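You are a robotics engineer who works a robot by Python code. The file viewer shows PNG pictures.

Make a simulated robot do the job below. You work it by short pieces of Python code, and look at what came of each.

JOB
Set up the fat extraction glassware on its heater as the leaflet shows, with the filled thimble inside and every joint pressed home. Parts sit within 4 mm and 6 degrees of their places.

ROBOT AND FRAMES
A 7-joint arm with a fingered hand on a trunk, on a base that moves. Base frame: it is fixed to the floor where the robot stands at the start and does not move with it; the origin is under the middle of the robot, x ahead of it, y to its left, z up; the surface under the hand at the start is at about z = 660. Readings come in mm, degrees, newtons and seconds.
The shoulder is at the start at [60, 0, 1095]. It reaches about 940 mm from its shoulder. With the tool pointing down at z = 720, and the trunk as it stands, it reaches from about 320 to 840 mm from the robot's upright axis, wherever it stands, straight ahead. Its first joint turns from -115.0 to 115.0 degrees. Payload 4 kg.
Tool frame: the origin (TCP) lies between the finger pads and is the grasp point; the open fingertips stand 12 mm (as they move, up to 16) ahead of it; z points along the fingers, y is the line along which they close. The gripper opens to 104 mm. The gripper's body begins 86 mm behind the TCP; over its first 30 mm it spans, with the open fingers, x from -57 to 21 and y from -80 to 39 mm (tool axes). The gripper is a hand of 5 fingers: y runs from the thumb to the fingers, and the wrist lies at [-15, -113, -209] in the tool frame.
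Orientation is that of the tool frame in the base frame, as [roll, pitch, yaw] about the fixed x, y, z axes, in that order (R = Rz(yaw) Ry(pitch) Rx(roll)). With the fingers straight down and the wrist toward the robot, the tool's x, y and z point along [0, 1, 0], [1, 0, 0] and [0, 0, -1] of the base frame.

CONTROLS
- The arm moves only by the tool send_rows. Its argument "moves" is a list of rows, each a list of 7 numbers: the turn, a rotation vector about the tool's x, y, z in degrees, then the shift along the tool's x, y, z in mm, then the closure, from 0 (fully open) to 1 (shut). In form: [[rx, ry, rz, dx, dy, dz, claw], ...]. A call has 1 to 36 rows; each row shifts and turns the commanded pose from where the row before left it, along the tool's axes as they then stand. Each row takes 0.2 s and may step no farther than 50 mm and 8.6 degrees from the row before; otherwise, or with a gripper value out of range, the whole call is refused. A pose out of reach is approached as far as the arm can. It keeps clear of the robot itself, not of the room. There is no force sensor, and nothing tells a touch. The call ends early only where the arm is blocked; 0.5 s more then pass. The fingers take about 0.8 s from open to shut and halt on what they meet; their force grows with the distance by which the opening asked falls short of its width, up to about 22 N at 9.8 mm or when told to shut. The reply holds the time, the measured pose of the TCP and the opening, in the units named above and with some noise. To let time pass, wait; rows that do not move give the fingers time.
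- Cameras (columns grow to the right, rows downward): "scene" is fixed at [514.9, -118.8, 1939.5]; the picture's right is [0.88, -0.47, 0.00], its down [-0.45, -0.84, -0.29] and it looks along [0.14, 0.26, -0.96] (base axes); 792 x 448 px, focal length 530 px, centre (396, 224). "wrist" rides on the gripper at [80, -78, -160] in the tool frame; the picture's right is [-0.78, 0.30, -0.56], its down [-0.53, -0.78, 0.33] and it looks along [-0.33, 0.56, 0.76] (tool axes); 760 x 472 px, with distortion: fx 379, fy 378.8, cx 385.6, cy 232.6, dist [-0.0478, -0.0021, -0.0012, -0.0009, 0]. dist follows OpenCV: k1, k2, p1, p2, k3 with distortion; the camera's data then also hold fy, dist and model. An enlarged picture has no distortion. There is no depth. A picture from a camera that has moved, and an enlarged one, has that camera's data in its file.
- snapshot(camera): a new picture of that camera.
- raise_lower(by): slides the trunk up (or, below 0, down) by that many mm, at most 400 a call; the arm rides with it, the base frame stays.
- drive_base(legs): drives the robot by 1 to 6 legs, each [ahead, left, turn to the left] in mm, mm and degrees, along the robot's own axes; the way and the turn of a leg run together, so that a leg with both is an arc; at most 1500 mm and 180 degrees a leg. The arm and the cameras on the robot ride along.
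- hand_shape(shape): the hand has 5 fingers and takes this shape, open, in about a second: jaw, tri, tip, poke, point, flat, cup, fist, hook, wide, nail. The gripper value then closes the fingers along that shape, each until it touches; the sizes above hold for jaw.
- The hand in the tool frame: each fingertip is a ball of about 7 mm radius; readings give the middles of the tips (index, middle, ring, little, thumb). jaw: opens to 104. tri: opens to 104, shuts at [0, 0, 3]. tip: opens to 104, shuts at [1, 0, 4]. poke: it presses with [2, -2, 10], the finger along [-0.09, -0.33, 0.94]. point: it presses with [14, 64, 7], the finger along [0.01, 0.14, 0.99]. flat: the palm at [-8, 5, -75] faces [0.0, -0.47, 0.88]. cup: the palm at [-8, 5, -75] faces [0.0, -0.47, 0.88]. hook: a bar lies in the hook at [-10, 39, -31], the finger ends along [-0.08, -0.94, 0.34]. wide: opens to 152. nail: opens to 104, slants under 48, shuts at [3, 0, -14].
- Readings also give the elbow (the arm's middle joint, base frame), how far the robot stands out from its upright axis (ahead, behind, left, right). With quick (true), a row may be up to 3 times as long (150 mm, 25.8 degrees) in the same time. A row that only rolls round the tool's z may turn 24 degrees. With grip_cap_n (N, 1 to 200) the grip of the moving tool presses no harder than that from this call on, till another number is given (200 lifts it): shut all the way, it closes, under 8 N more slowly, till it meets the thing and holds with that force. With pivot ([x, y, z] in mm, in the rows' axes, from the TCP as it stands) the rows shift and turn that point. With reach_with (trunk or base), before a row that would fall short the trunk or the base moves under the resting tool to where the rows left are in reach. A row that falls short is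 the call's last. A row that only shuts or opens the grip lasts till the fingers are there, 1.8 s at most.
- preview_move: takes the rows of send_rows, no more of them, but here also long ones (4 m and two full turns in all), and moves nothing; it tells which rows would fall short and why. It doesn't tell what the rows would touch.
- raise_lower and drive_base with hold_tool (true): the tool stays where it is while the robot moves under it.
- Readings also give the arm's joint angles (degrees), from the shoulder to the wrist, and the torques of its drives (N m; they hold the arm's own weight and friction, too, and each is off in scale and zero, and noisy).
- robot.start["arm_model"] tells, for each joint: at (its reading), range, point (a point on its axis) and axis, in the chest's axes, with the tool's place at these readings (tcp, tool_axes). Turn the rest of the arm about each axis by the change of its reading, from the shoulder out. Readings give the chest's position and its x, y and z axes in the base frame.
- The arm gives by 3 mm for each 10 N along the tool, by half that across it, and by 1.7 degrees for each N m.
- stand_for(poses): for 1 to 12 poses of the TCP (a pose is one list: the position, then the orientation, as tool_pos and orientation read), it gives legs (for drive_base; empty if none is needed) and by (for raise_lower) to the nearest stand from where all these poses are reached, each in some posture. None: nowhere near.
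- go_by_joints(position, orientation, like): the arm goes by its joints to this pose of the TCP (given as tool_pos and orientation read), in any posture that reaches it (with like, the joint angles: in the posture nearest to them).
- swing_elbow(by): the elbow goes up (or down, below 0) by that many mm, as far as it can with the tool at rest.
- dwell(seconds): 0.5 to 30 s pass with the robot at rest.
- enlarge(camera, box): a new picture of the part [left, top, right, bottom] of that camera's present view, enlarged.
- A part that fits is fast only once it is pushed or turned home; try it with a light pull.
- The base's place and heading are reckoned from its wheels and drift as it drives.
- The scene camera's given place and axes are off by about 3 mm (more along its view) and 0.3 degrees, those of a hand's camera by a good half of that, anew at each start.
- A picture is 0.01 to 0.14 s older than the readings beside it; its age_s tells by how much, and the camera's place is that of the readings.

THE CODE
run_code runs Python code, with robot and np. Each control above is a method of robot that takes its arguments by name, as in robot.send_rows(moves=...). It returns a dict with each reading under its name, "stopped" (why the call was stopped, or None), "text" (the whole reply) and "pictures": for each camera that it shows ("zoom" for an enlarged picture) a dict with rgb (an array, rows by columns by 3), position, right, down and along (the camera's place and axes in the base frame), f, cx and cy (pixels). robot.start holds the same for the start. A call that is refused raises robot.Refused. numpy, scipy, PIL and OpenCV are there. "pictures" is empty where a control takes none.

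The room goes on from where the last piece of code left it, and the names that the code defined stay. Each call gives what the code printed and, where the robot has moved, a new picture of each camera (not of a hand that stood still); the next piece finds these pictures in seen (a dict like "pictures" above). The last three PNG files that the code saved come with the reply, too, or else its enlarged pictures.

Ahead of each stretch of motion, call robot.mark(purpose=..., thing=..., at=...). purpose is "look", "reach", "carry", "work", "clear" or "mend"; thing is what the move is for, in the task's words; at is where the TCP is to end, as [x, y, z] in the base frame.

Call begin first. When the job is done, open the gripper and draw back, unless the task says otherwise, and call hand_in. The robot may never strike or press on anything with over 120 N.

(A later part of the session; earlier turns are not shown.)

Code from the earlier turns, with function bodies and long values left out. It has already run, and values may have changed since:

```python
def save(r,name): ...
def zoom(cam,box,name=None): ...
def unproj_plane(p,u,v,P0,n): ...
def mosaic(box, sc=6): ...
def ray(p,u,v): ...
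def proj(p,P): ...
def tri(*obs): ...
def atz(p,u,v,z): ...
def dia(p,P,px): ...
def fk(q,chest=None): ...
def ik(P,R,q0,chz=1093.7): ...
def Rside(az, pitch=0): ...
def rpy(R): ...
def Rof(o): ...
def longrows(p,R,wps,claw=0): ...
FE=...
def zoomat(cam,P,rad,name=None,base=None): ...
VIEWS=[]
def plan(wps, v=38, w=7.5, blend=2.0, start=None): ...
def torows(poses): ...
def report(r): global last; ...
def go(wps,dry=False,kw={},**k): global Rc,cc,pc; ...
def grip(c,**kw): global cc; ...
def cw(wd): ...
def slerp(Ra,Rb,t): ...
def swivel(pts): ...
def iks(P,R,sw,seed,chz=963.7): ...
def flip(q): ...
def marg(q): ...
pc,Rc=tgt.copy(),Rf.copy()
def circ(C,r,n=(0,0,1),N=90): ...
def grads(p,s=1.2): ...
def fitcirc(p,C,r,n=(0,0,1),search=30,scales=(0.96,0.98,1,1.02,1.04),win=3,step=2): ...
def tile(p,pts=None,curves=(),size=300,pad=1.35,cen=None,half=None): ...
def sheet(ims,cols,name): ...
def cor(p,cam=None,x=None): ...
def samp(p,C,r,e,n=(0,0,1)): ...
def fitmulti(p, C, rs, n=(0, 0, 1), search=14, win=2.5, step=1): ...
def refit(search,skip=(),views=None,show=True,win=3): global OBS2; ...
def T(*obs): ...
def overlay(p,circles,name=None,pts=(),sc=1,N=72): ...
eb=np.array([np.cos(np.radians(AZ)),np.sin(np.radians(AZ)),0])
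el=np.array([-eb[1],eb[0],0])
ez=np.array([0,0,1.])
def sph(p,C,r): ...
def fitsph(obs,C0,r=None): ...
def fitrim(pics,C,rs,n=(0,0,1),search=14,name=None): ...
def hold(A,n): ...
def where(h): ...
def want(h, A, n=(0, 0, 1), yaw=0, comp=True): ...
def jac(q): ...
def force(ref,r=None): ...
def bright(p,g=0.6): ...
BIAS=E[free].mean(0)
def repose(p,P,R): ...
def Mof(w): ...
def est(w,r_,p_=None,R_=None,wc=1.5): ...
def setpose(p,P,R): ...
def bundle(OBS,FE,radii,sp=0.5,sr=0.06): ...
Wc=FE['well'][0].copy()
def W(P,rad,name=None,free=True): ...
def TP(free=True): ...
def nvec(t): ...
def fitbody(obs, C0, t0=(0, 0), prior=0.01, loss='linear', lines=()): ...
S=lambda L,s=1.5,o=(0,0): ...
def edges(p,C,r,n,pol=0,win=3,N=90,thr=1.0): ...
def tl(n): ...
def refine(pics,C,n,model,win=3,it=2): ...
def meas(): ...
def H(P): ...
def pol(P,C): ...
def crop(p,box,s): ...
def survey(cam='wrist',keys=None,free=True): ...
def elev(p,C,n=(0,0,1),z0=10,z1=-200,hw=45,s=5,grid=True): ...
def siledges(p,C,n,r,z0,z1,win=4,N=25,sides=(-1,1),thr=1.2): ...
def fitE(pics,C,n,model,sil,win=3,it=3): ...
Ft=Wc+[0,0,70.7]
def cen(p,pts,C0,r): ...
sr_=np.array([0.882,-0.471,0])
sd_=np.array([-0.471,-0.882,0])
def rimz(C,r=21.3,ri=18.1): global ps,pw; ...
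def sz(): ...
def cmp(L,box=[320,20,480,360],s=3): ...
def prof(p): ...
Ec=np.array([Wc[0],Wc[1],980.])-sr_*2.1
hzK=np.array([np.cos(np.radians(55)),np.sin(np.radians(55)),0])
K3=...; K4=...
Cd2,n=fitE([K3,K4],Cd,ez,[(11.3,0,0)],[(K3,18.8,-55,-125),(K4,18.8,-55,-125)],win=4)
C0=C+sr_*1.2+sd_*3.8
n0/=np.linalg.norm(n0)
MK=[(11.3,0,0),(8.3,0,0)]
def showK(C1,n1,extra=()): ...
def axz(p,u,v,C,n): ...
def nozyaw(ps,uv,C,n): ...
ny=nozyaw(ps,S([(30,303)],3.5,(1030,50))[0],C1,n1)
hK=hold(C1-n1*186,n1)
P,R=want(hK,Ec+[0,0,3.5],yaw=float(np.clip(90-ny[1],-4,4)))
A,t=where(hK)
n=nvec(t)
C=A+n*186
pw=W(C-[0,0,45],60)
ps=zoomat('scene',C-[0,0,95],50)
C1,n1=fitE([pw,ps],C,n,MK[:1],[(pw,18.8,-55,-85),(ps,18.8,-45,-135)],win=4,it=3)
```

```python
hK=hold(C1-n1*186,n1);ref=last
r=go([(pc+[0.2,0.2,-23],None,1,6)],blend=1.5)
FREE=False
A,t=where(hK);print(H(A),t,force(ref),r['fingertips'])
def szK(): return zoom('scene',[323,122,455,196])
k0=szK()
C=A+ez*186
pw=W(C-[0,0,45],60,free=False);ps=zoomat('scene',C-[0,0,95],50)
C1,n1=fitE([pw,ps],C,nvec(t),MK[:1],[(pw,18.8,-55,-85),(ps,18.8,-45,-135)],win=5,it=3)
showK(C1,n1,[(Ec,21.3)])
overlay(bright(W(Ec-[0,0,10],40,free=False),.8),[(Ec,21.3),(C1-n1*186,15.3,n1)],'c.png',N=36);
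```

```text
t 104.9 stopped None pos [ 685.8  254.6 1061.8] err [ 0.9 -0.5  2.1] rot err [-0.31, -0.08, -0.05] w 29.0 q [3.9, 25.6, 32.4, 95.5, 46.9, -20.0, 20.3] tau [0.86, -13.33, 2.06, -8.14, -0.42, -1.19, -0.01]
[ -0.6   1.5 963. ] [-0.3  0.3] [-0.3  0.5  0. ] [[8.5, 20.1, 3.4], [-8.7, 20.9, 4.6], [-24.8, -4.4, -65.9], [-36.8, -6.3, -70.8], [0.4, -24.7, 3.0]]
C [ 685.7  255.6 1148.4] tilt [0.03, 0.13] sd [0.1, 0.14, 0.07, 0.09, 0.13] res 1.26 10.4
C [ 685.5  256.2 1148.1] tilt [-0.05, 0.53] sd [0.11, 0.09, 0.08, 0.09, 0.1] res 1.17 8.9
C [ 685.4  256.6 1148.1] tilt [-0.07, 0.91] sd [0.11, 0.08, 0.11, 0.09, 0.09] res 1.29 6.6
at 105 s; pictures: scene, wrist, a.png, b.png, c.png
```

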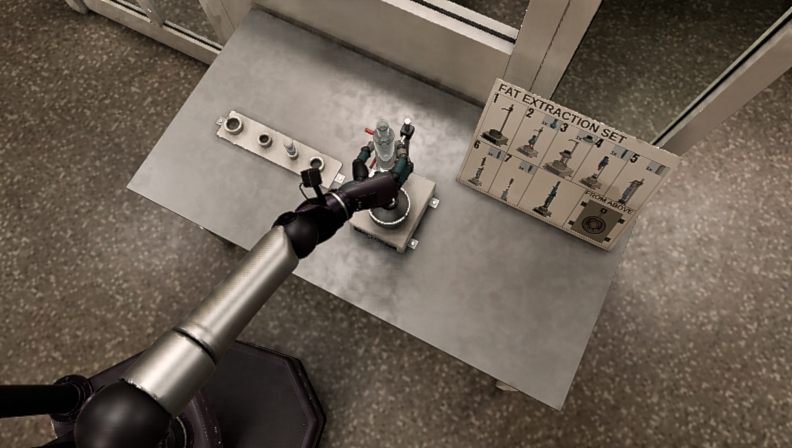

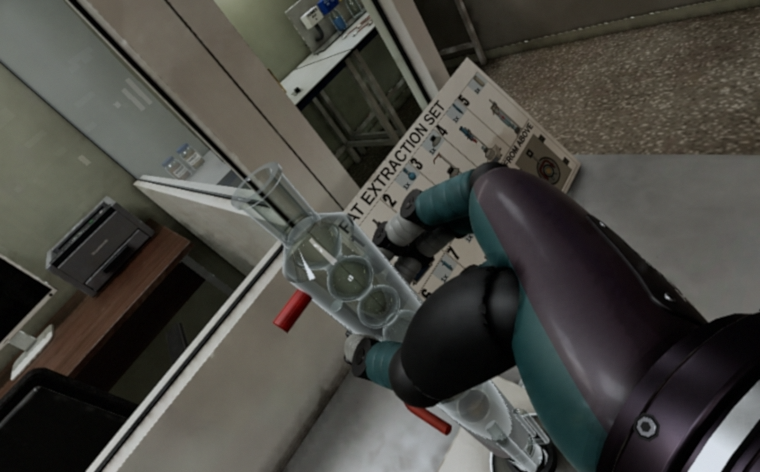

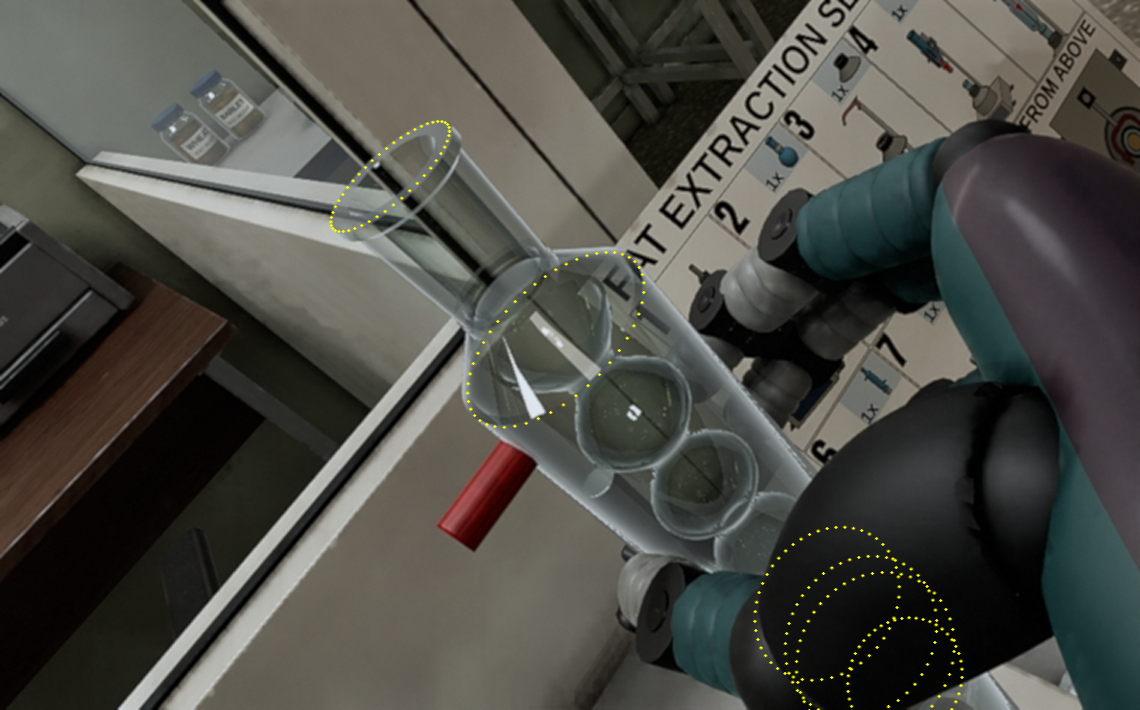

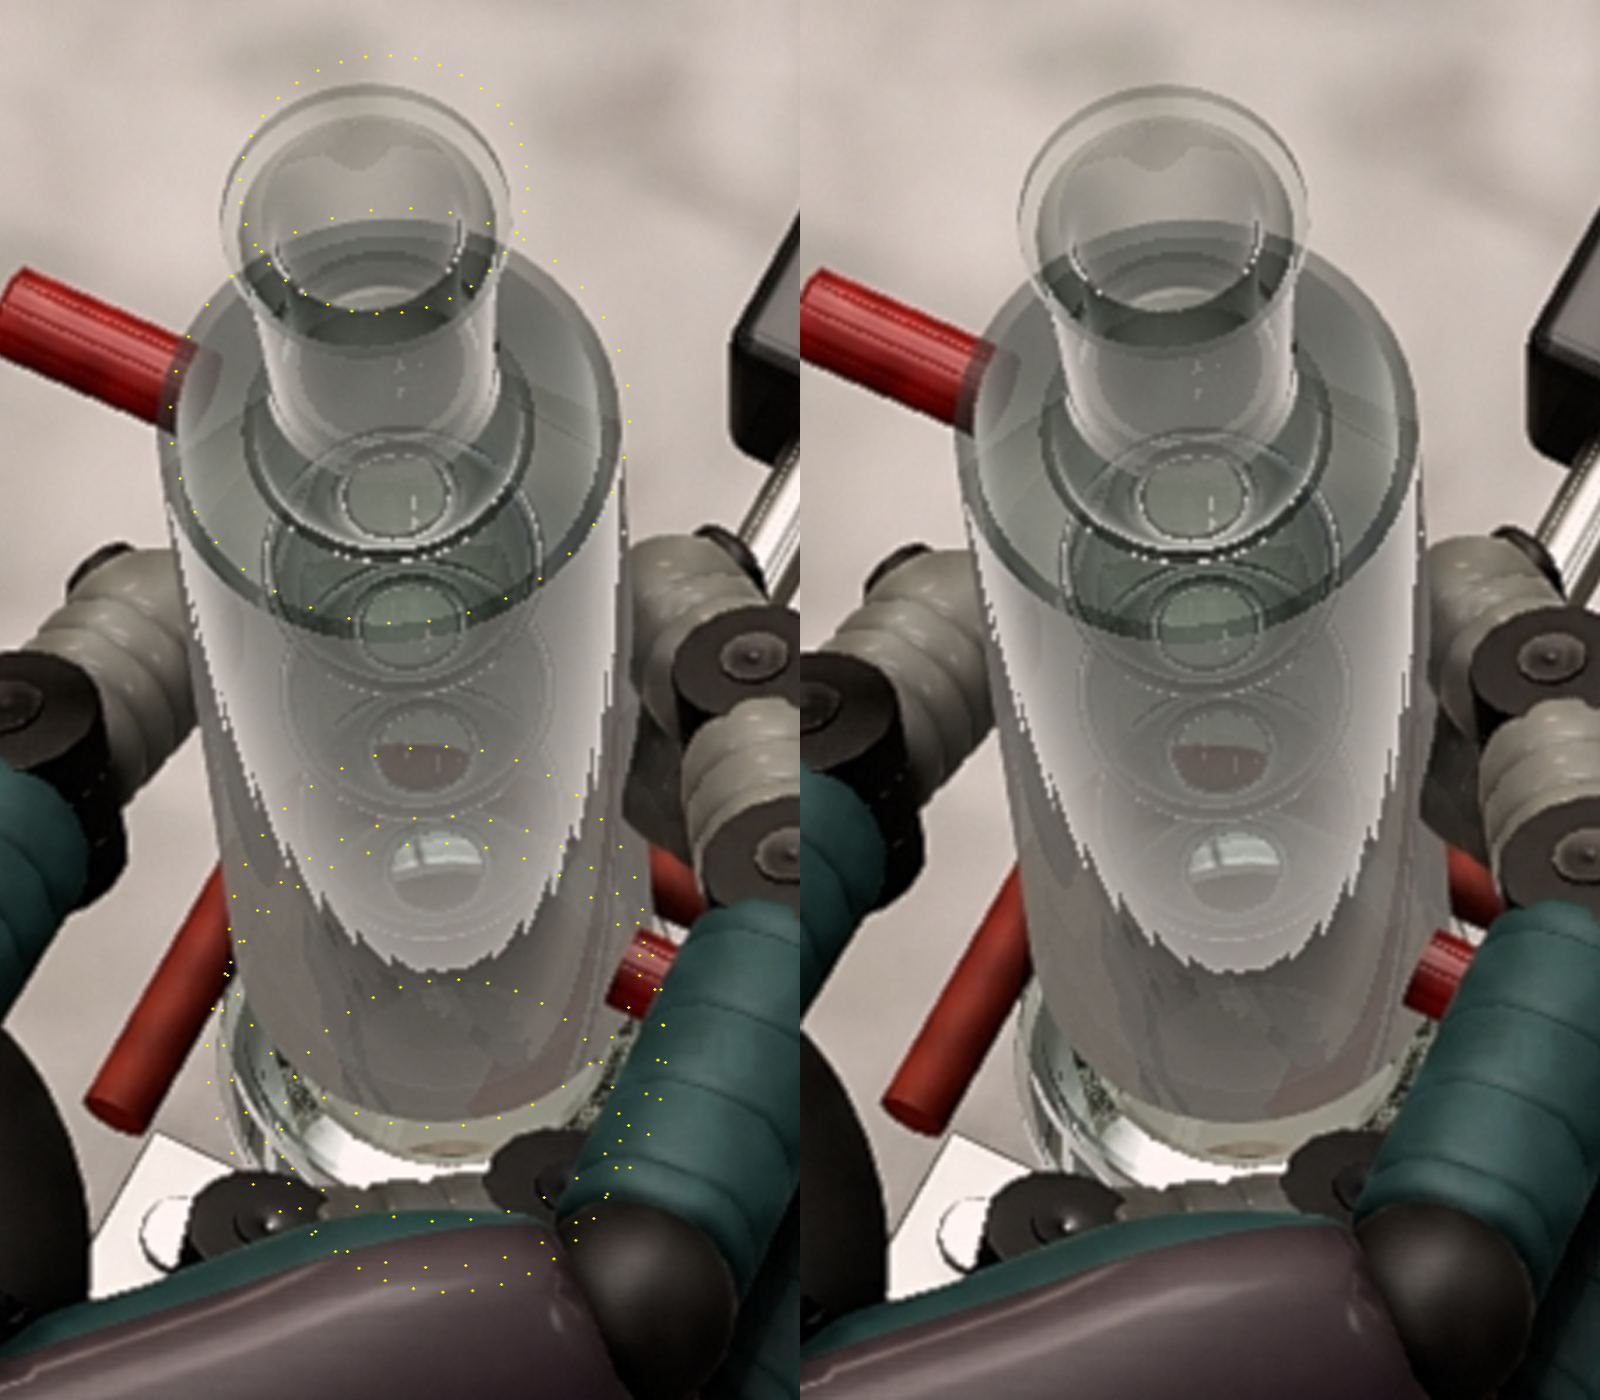

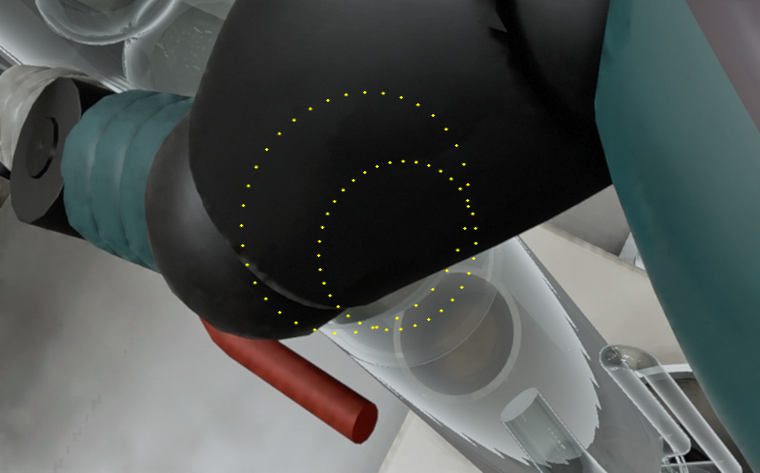

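```python
def axoff(ps,pts,ztop,dzs):
    out=[]
    for u,dz in zip(pts,dzs):
        X=atz(cor(ps),*u,ztop+dz)-Wc;out.append([X@sr_,X@sd_])
    out=np.array(out);fit=np.polyfit(dzs,out,1)
    print('right/down',np.round(out,1).tolist(),'tilt',np.round(np.degrees(fit[0]),2).tolist(),'at top',np.round(fit[1],1),'at -161',np.round(fit[1]-161*fit[0],1));return fit
DZ=[0,-50.3,-75.6,-101,-126.4]
f_=axoff(ps,S([(366,213),(396,497),(410,630),(424,748),(436,869)],3.5,(1030,50)),1148,DZ)
print(fitrim([pw,ps],np.array([684,253.5,1148.]),[(11.3,0),(8.3,0)],search=14,name='a.png'))
```

```text
right/down [[-4.0, 0.6], [-2.9, 0.6], [-2.3, 0.6], [-1.7, -0.1], [-1.2, -0.0]] tilt [-1.29, 0.35] at top [-4.   0.8] at -161 [-0.4 -0.2]
(array([ 682.6,  254.9, 1148.9]), np.float64(0.9124562174138473))
at 105 s; pictures: a.png
```

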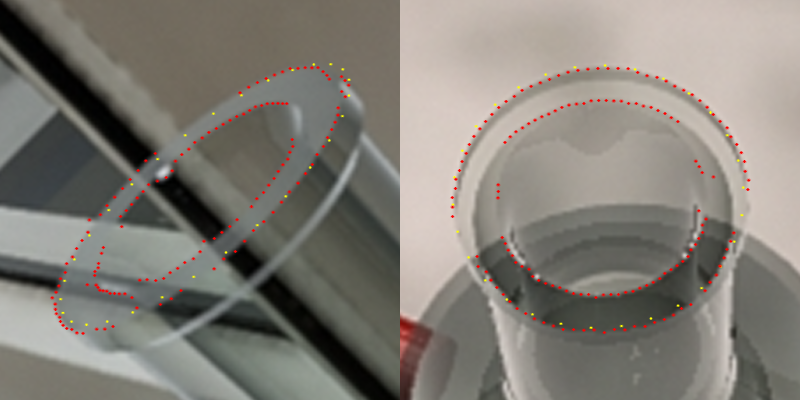

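```python
Ct=Wc*[1,1,0]+sr_*f_[1,0]+sd_*f_[1,1]+[0,0,1148];nK=ez+sr_*f_[0,0]+sd_*f_[0,1];nK/=np.linalg.norm(nK)
FREE=True
hK=hold(Ct-nK*161,nK)
P,R=want(hK,[Wc[0],Wc[1],984])
robot.mark(purpose='work',thing='condenser',at=list(map(float,P-[0,0,4])))
ref=last
r=go([(P,R,1,3),(P-[0,0,9],R,1,3)],w=1,blend=1)
FREE=False
A,t=where(hK);print(H(A),t,force(ref),r['fingertips'])
def lookK(z=1142):
    global pw,ps
    C=np.array([Wc[0],Wc[1],z]);pw=W(C-[0,0,15],35,free=False);ps=szK()
    x_,e=fitrim([pw,ps],C,[(11.3,0),(8.3,0)],search=22,name='a.png');print('top',x_,H(x_),e)
    cs=[(C,11.3),(C-[0,0,126.4],5),(C-[0,0,75.6],5),(C-[0,0,159],20.8),(Wc*[1,1,0]+[0,0,980],21.3)]
    return np.ascontiguousarray(overlay(ps,cs,sc=3,N=24)[0:1200,830:1530])
im=lookK();k1=ps;save(im,'b.png')
```

```text
t 106.2 stopped None pos [ 688.5  252.3 1052. ] err [ 1.6 -2.1  4.4] rot err [-0.09, -0.61, -0.03] w 28.9 q [4.4, 26.8, 32.9, 95.5, 45.9, -20.1, 21.3] tau [1.03, -8.83, 1.0, -4.46, -0.11, -0.03, -0.26]
[  0.2  -1.3 978.3] [-0.5 -0.1] [-0.1 -0.5  7.8] [[7.7, 21.6, 3.8], [-8.7, 20.9, 4.6], [-24.8, -4.4, -65.9], [-36.8, -6.3, -70.8], [0.4, -24.7, 3.0]]
top [ 687.1  253.  1139.9] [  -0.2   -0.7 1139.9] 0.5497072310305189
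at 106 s; pictures: scene, wrist, a.png, b.png
```

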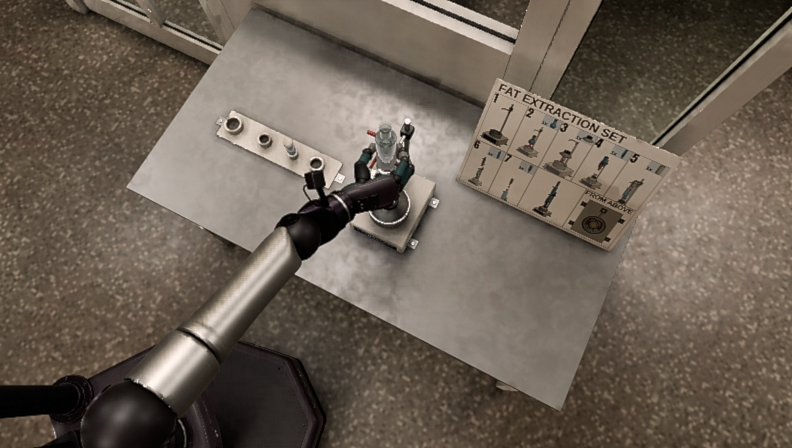

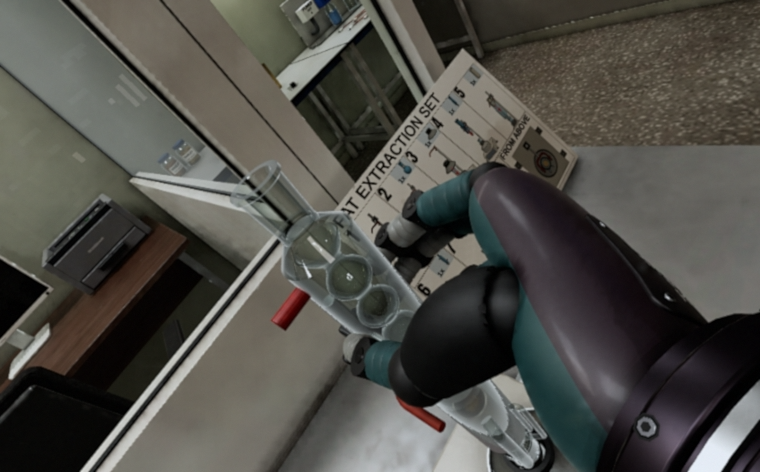

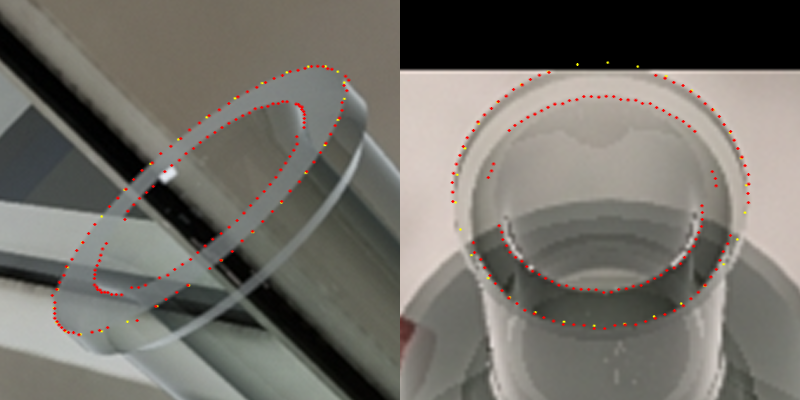

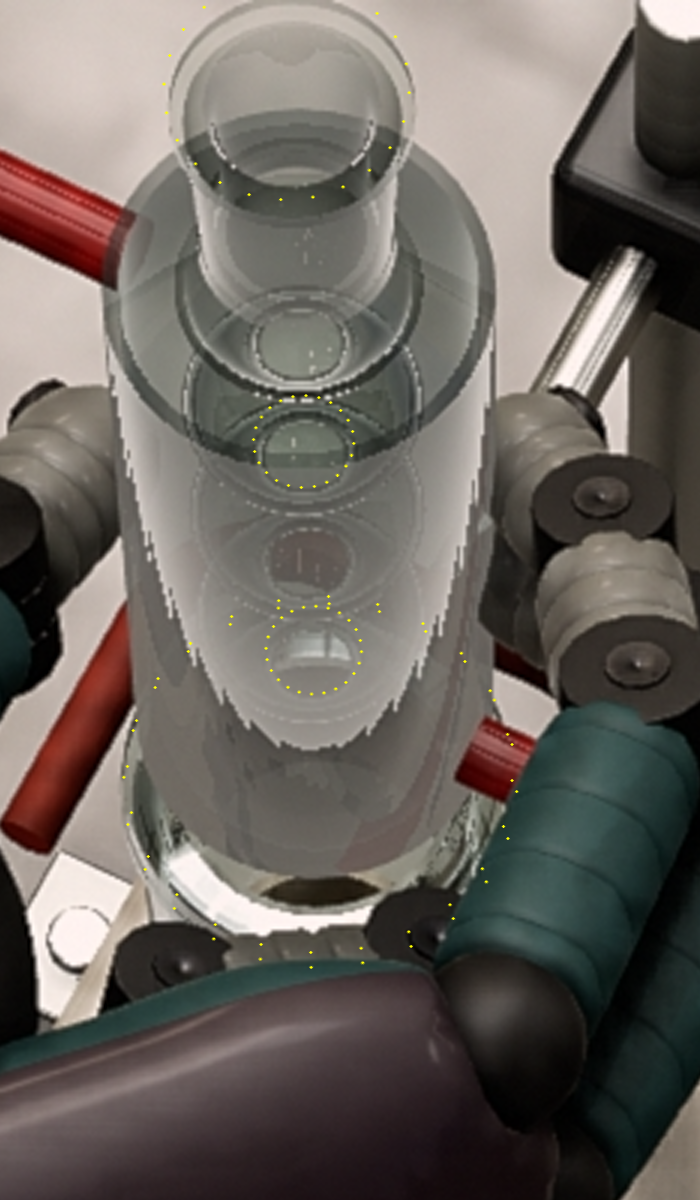

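```python
def szK(): return zoom('scene',[323,118,455,192])
pnK=pc+[0,0,4.4]
r=go([(pc+[-0.3,0.3,-11],None,1,4)],blend=1)
A,t=where(hK);print(H(A),t,force(ref),r['fingertips'])
im=lookK(1140);k2=ps;save(im,'b.png')
```

```text
t 107.5 stopped None pos [ 686.7  252.4 1047.8] err [ 0.1 -2.3 11.2] rot err [0.13, -0.98, -0.09] w 28.0 q [4.9, 27.6, 33.9, 95.9, 43.8, -21.4, 22.9] tau [0.73, -2.16, -0.31, 1.88, 0.34, 1.76, -0.61]
[ -0.2  -0.4 974.1] [-0.9 -0.3] [ 1.7 -0.6 19.4] [[9.3, 21.2, 4.3], [-6.8, 21.0, 4.2], [-24.8, -4.4, -65.9], [-36.8, -6.3, -70.8], [4.7, -25.0, 4.0]]
top [ 687.2  254.7 1139.3] [   0.9    0.6 1139.3] 0.6649585275325571
at 107 s; pictures: scene, wrist, a.png, b.png
```

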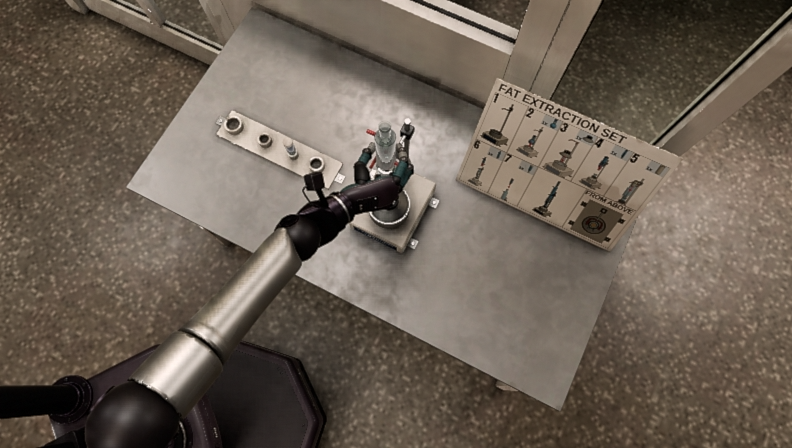

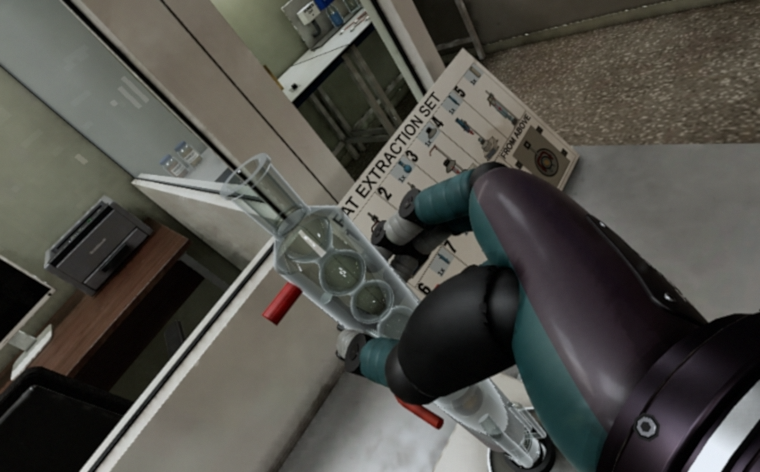

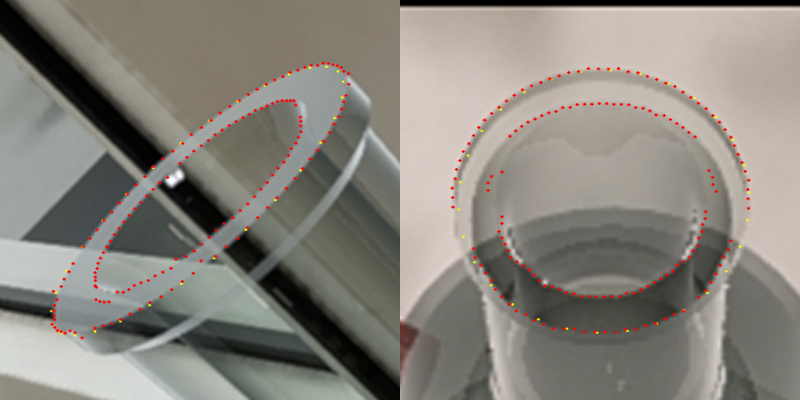

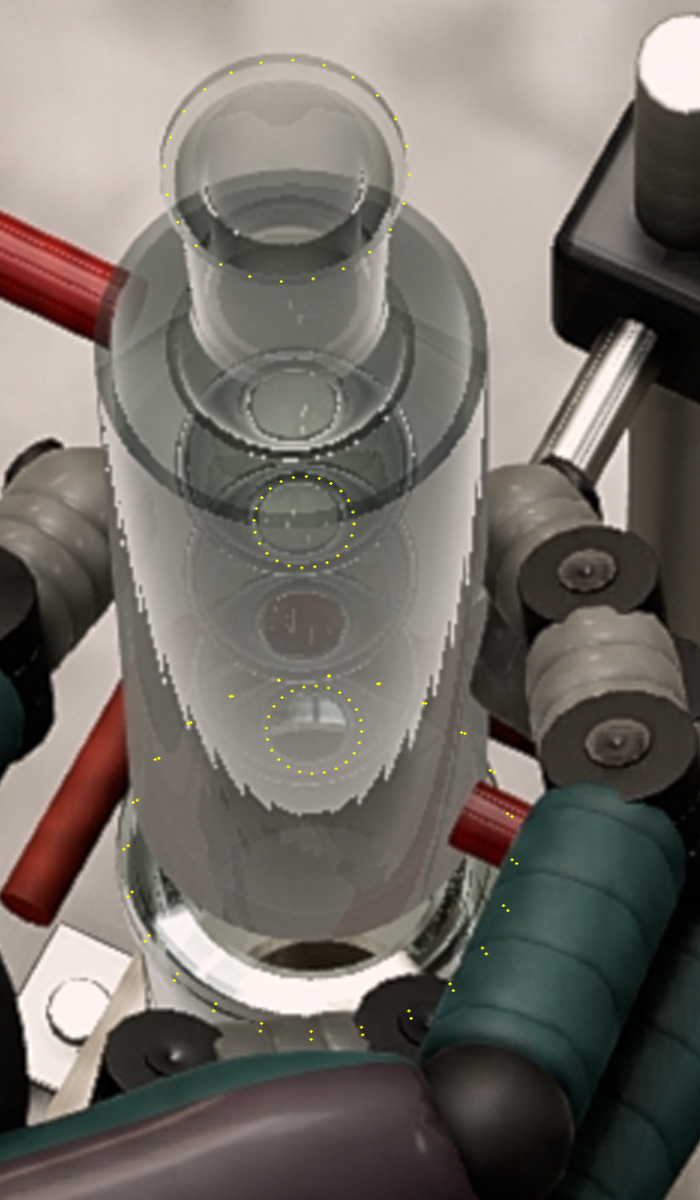

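```python
r=go([(pc+[0,0,-6],None,1,4)],blend=0.8)
A,t=where(hK);print(H(A),t,force(ref),r['fingertips'])
def wz(): return zoom('wrist',[430,370,557,449])
w0=wz();k3=szK();zload=last['tool_pos'][2]
r=go([(np.array([pc[0]-0.3,pc[1]-0.6,zload+7.5]),None,1,6)],blend=1)
A,t=where(hK);print(H(A),t,force(ref),r['fingertips'])
im=lookK(1143);k4=ps;w1=wz()
save(np.hstack([w0['rgb'],w1['rgb']]),'c.png')
cmp([k3,k4],box=[290,0,500,400],s=3)
```

```text
t 108.4 stopped None pos [ 687.1  252.8 1045.2] err [ 0.5 -1.9 14.6] rot err [0.11, -1.19, -0.16] w 28.0 q [5.4, 28.1, 34.5, 96.2, 42.4, -22.1, 23.9] tau [1.04, 0.22, -0.99, 3.87, 0.53, 2.43, -0.79]
[ -0.   -0.4 971.4] [-1.2 -0.4] [ 1.9 -0.5 23.6] [[9.3, 21.2, 4.3], [-6.8, 21.0, 4.2], [-24.8, -4.4, -65.9], [-36.8, -6.3, -70.8], [7.7, -24.2, 3.4]]
t 110.0 stopped None pos [ 686.9  253.3 1051.9] err [ 0.6 -0.8 -0.8] rot err [-0.08, 0.27, 0.03] w 27.7 q [3.4, 26.0, 31.5, 95.4, 48.4, -18.9, 19.9] tau [0.51, -15.44, 2.13, -9.3, -0.4, -1.34, 0.02]
[ -1.    0.8 977.7] [ 0.3 -0.2] [ 2.2  0.8 -2.7] [[9.4, 20.5, 4.3], [-8.9, 22.5, 3.6], [-24.8, -4.4, -65.9], [-36.8, -6.3, -70.8], [2.8, -24.4, 3.4]]
top [ 686.8  255.7 1142.1] [   1.1    1.7 1142.1] 0.4296123403114888
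at 110 s; pictures: scene, wrist, a.png, c.png, b.png
```

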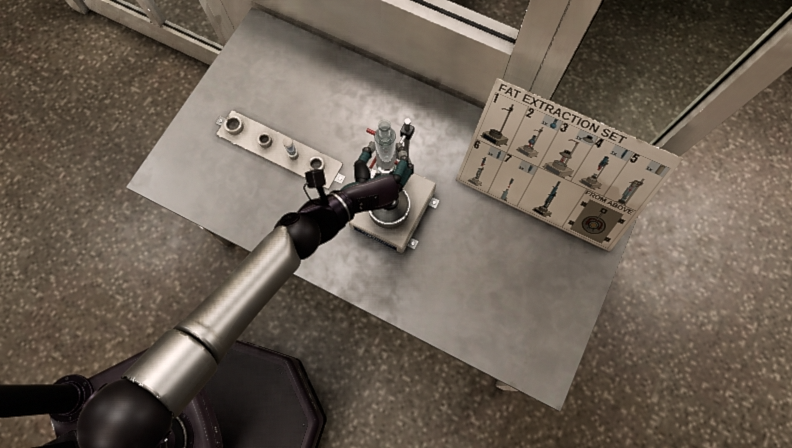

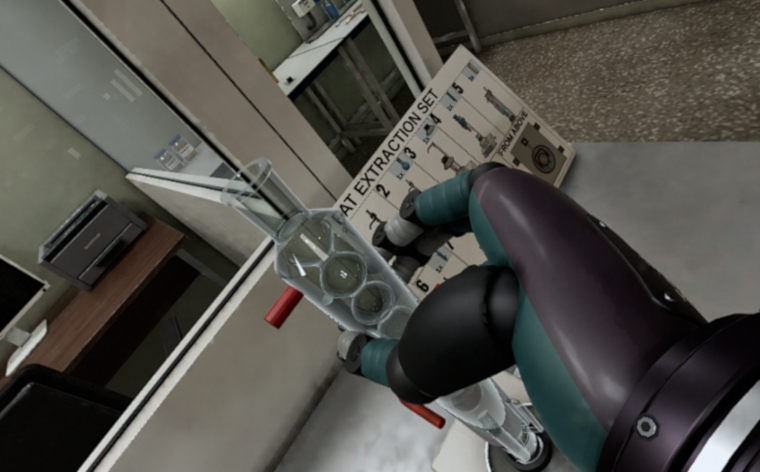

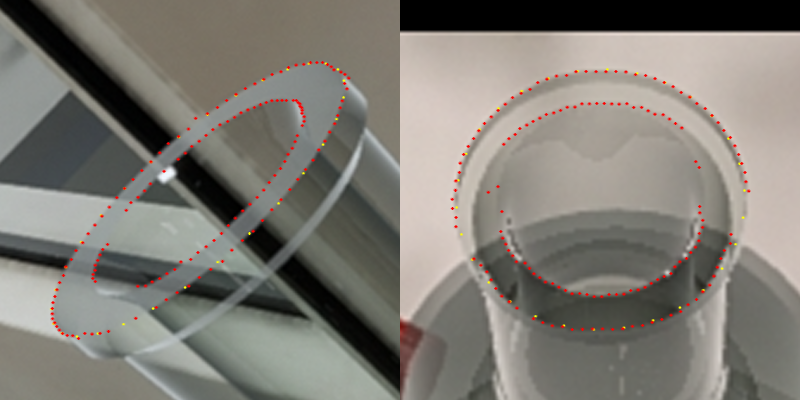

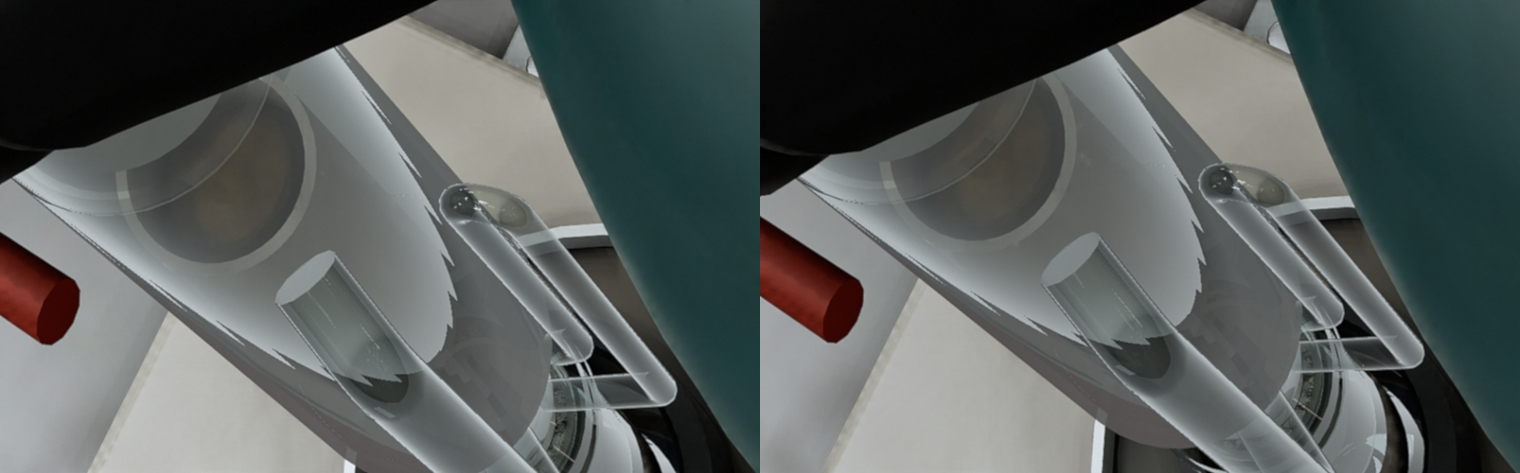

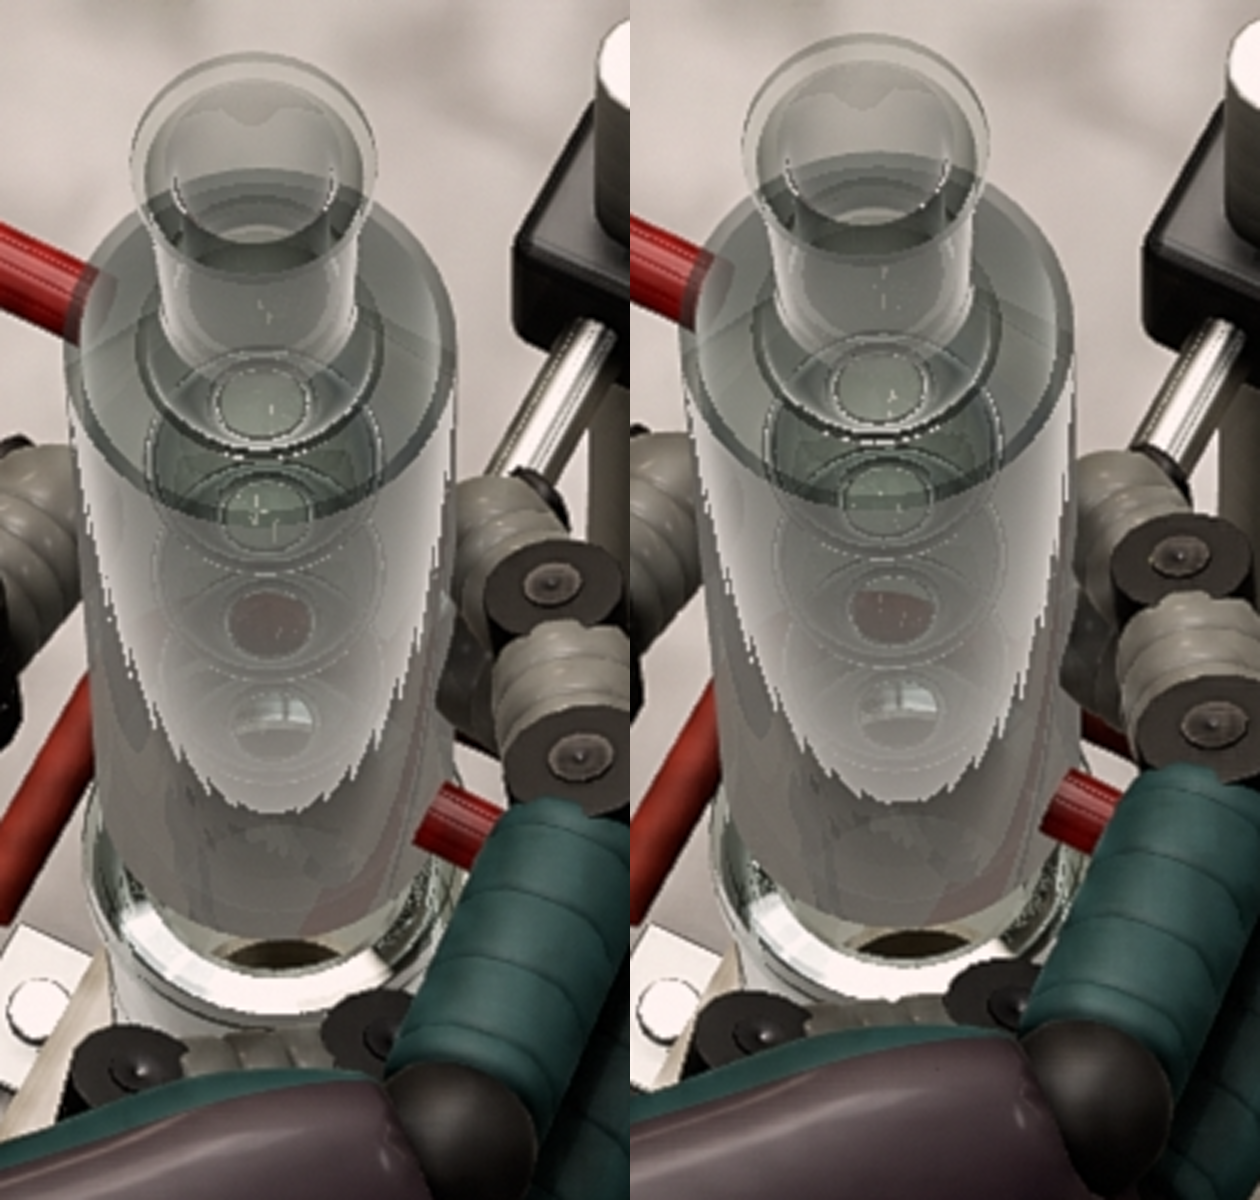

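```python
f3=axoff(k3,S([(254,162),(261,402),(266,514),(271,623),(276,726)],3,(870,0)),1139.7,DZ)
f4=axoff(k4,S([(235,143),(250,388),(257,503),(263,608),(270,710)],3,(870,0)),1142.3,DZ)
```

```text
right/down [[0.7, -1.0], [0.3, -1.0], [0.2, -1.0], [0.2, -0.7], [0.2, -0.5]] tilt [0.19, -0.21] at top [ 0.6 -1.1] at -161 [ 0.  -0.5]
right/down [[-1.0, -1.6], [-0.8, -1.2], [-0.6, -0.9], [-0.6, -1.2], [-0.4, -1.2]] tilt [-0.3, -0.18] at top [-1.  -1.4] at -161 [-0.2 -0.9]
at 110 s; pictures: none, as the robot has not moved
```

```python
Ct=Wc*[1,1,0]+sr_*f4[1,0]+sd_*f4[1,1]+[0,0,1142.3];nK=ez+sr_*f4[0,0]+sd_*f4[0,1];nK/=np.linalg.norm(nK)
hK=hold(Ct,nK)
P,R=want(hK,[Wc[0],Wc[1],1141.8])
r=go([(P,R,1,2),(P-[0,0,5.5],R,1,3)],w=0.6,blend=0.8)
A,t=where(hK);print(H(A),t,force(ref),r['fingertips'])
im=lookK(1140);k5=ps;save(im,'b.png')
```

```text
t 111.1 stopped None pos [ 686.4  253.1 1048.2] err [0.2 0.3 1.5] rot err [-0.33, -0.18, -0.13] w 27.7 q [4.2, 26.6, 32.5, 95.9, 46.3, -19.8, 21.3] tau [0.72, -12.29, 1.89, -6.78, -0.31, -0.75, -0.03]
[  -0.6    1.3 1138.6] [-0.5  0.3] [1.5 0.2 2. ] [[9.4, 20.5, 4.3], [-8.0, 21.2, 3.6], [-24.8, -4.4, -65.9], [-36.8, -6.3, -70.8], [3.9, -25.3, 3.3]]
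top [ 686.6  254.5 1139.1] [   0.2    0.9 1139.1] 0.435961906840981
at 111 s; pictures: scene, wrist, a.png, b.png
```

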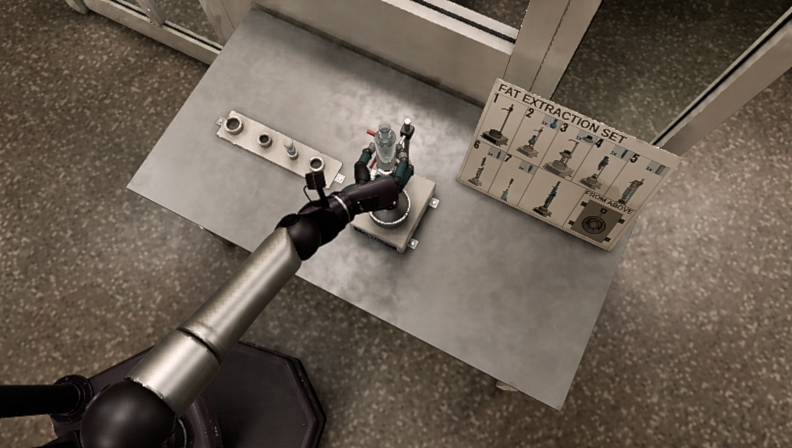

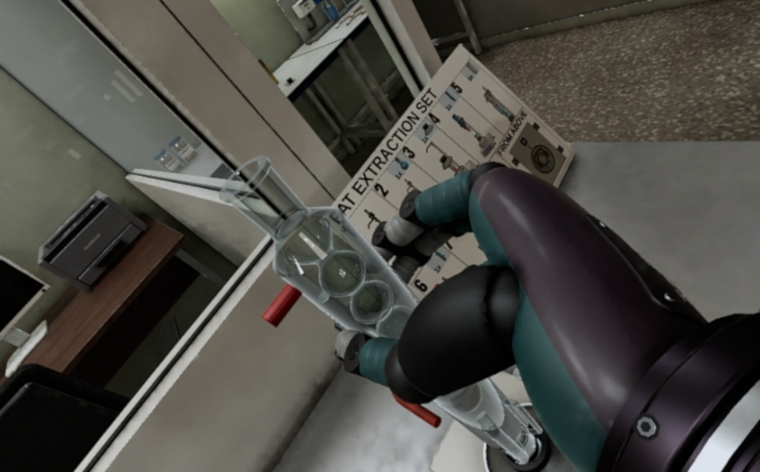

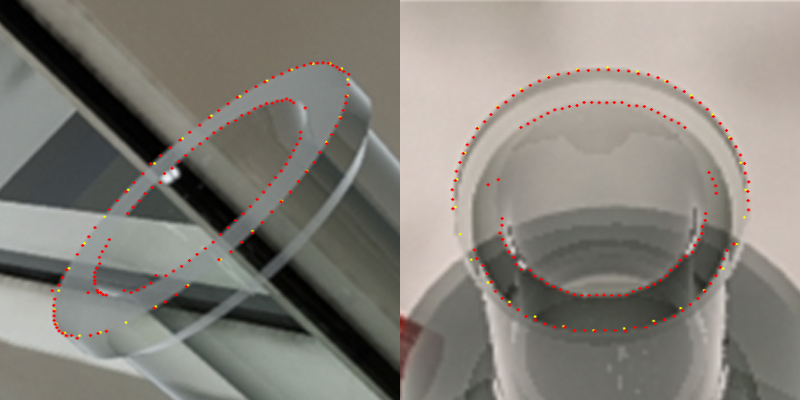

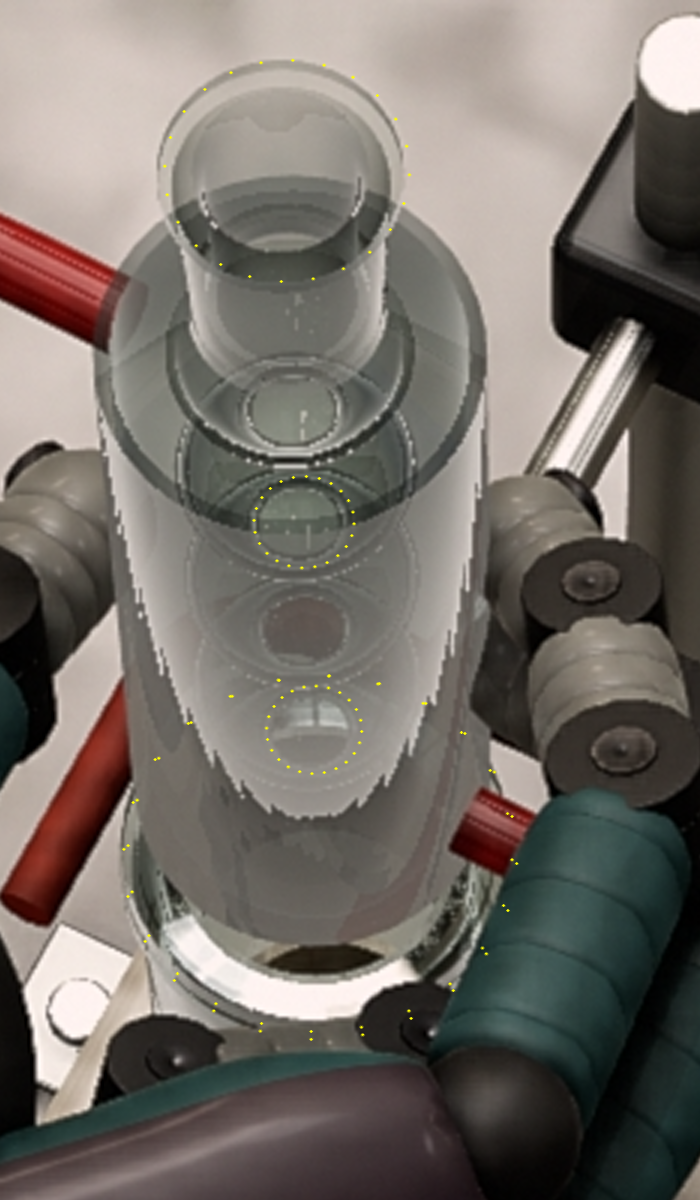

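```python
robot.mark(purpose='clear',thing='condenser',at=list(map(float,pc-hzK*70)))
r=grip(cw(60));FREE=True
Tb=FE['tube'][0].copy();Rb=Rside(50,30);hzB=np.array([np.cos(np.radians(50)),np.sin(np.radians(50)),0])
Gb=Tb-[0,0,22]+Rb@[0,1,-3.2]-BIAS
preB=Gb-hzB*45+[0,0,28]
robot.mark(purpose='reach',thing='drying tube',at=list(map(float,Gb)))
p1=pc-hzK*70+[0,0,2]
r=go([(p1,Rc,cw(60),20),(p1-eb*5+el*130+[0,0,-70],slerp(Rc,Rb,0.4),cw(54),38),(preB,Rb,cw(48),38)])
if r:
    FE['ktop']=(np.array([Wc[0],Wc[1],1139.7]),11.3)
    v=survey(keys=['tube','well']);vs=survey('scene',keys=['ktop','well','tube'])
    D1=W(Tb-[0,0,40],50)
    save(np.hstack([elev(bright(D1,.8),Tb,z1=-100,hw=30,s=8),elev(bright(VIEWS[2]['tube'],.9),Tb,z1=-100,hw=30,s=8)]),'a.png')
    k6=zoom('scene',[310,115,470,225]);k7=szK()
    cs=[(Wc,50),FE['ktop'],(Wc*[1,1,0]+[0,0,980],21.3),(Ft,16)]
    overlay(k6,cs,'b.png',sc=2.2,N=24)
    save(np.ascontiguousarray(overlay(k7,cs,sc=3,N=24)[0:1344,730:1630]),'c.png')
```

```text
t 112.4 stopped None pos [ 686.6  252.4 1046.3] err [ 0.4 -0.4 -0.4] rot err [-0.39, -0.09, -0.14] w 61.2 q [4.2, 26.7, 32.6, 95.9, 46.2, -19.8, 21.4] tau [0.56, -13.53, 1.54, -7.55, -0.35, -0.89, -0.11]
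[[9.6, 36.8, 3.8], [-8.7, 37.0, 4.1], [-25.0, -7.7, -56.5], [-35.6, -8.3, -62.7], [1.0, -38.1, 3.6]]
t 116.3 stopped None pos [508.6 475.8 757.9] err [-1.   0.6 -0.2] rot err [-0.03, -0.04, 0.21] w 47.8 q [-33.5, 64.5, 35.5, 93.1, 50.3, -70.5, 27.1] tau [0.21, -17.38, 2.9, -4.22, -0.82, -0.94, -0.12]
at 116 s; pictures: scene, wrist, a.png, b.png, c.png
```

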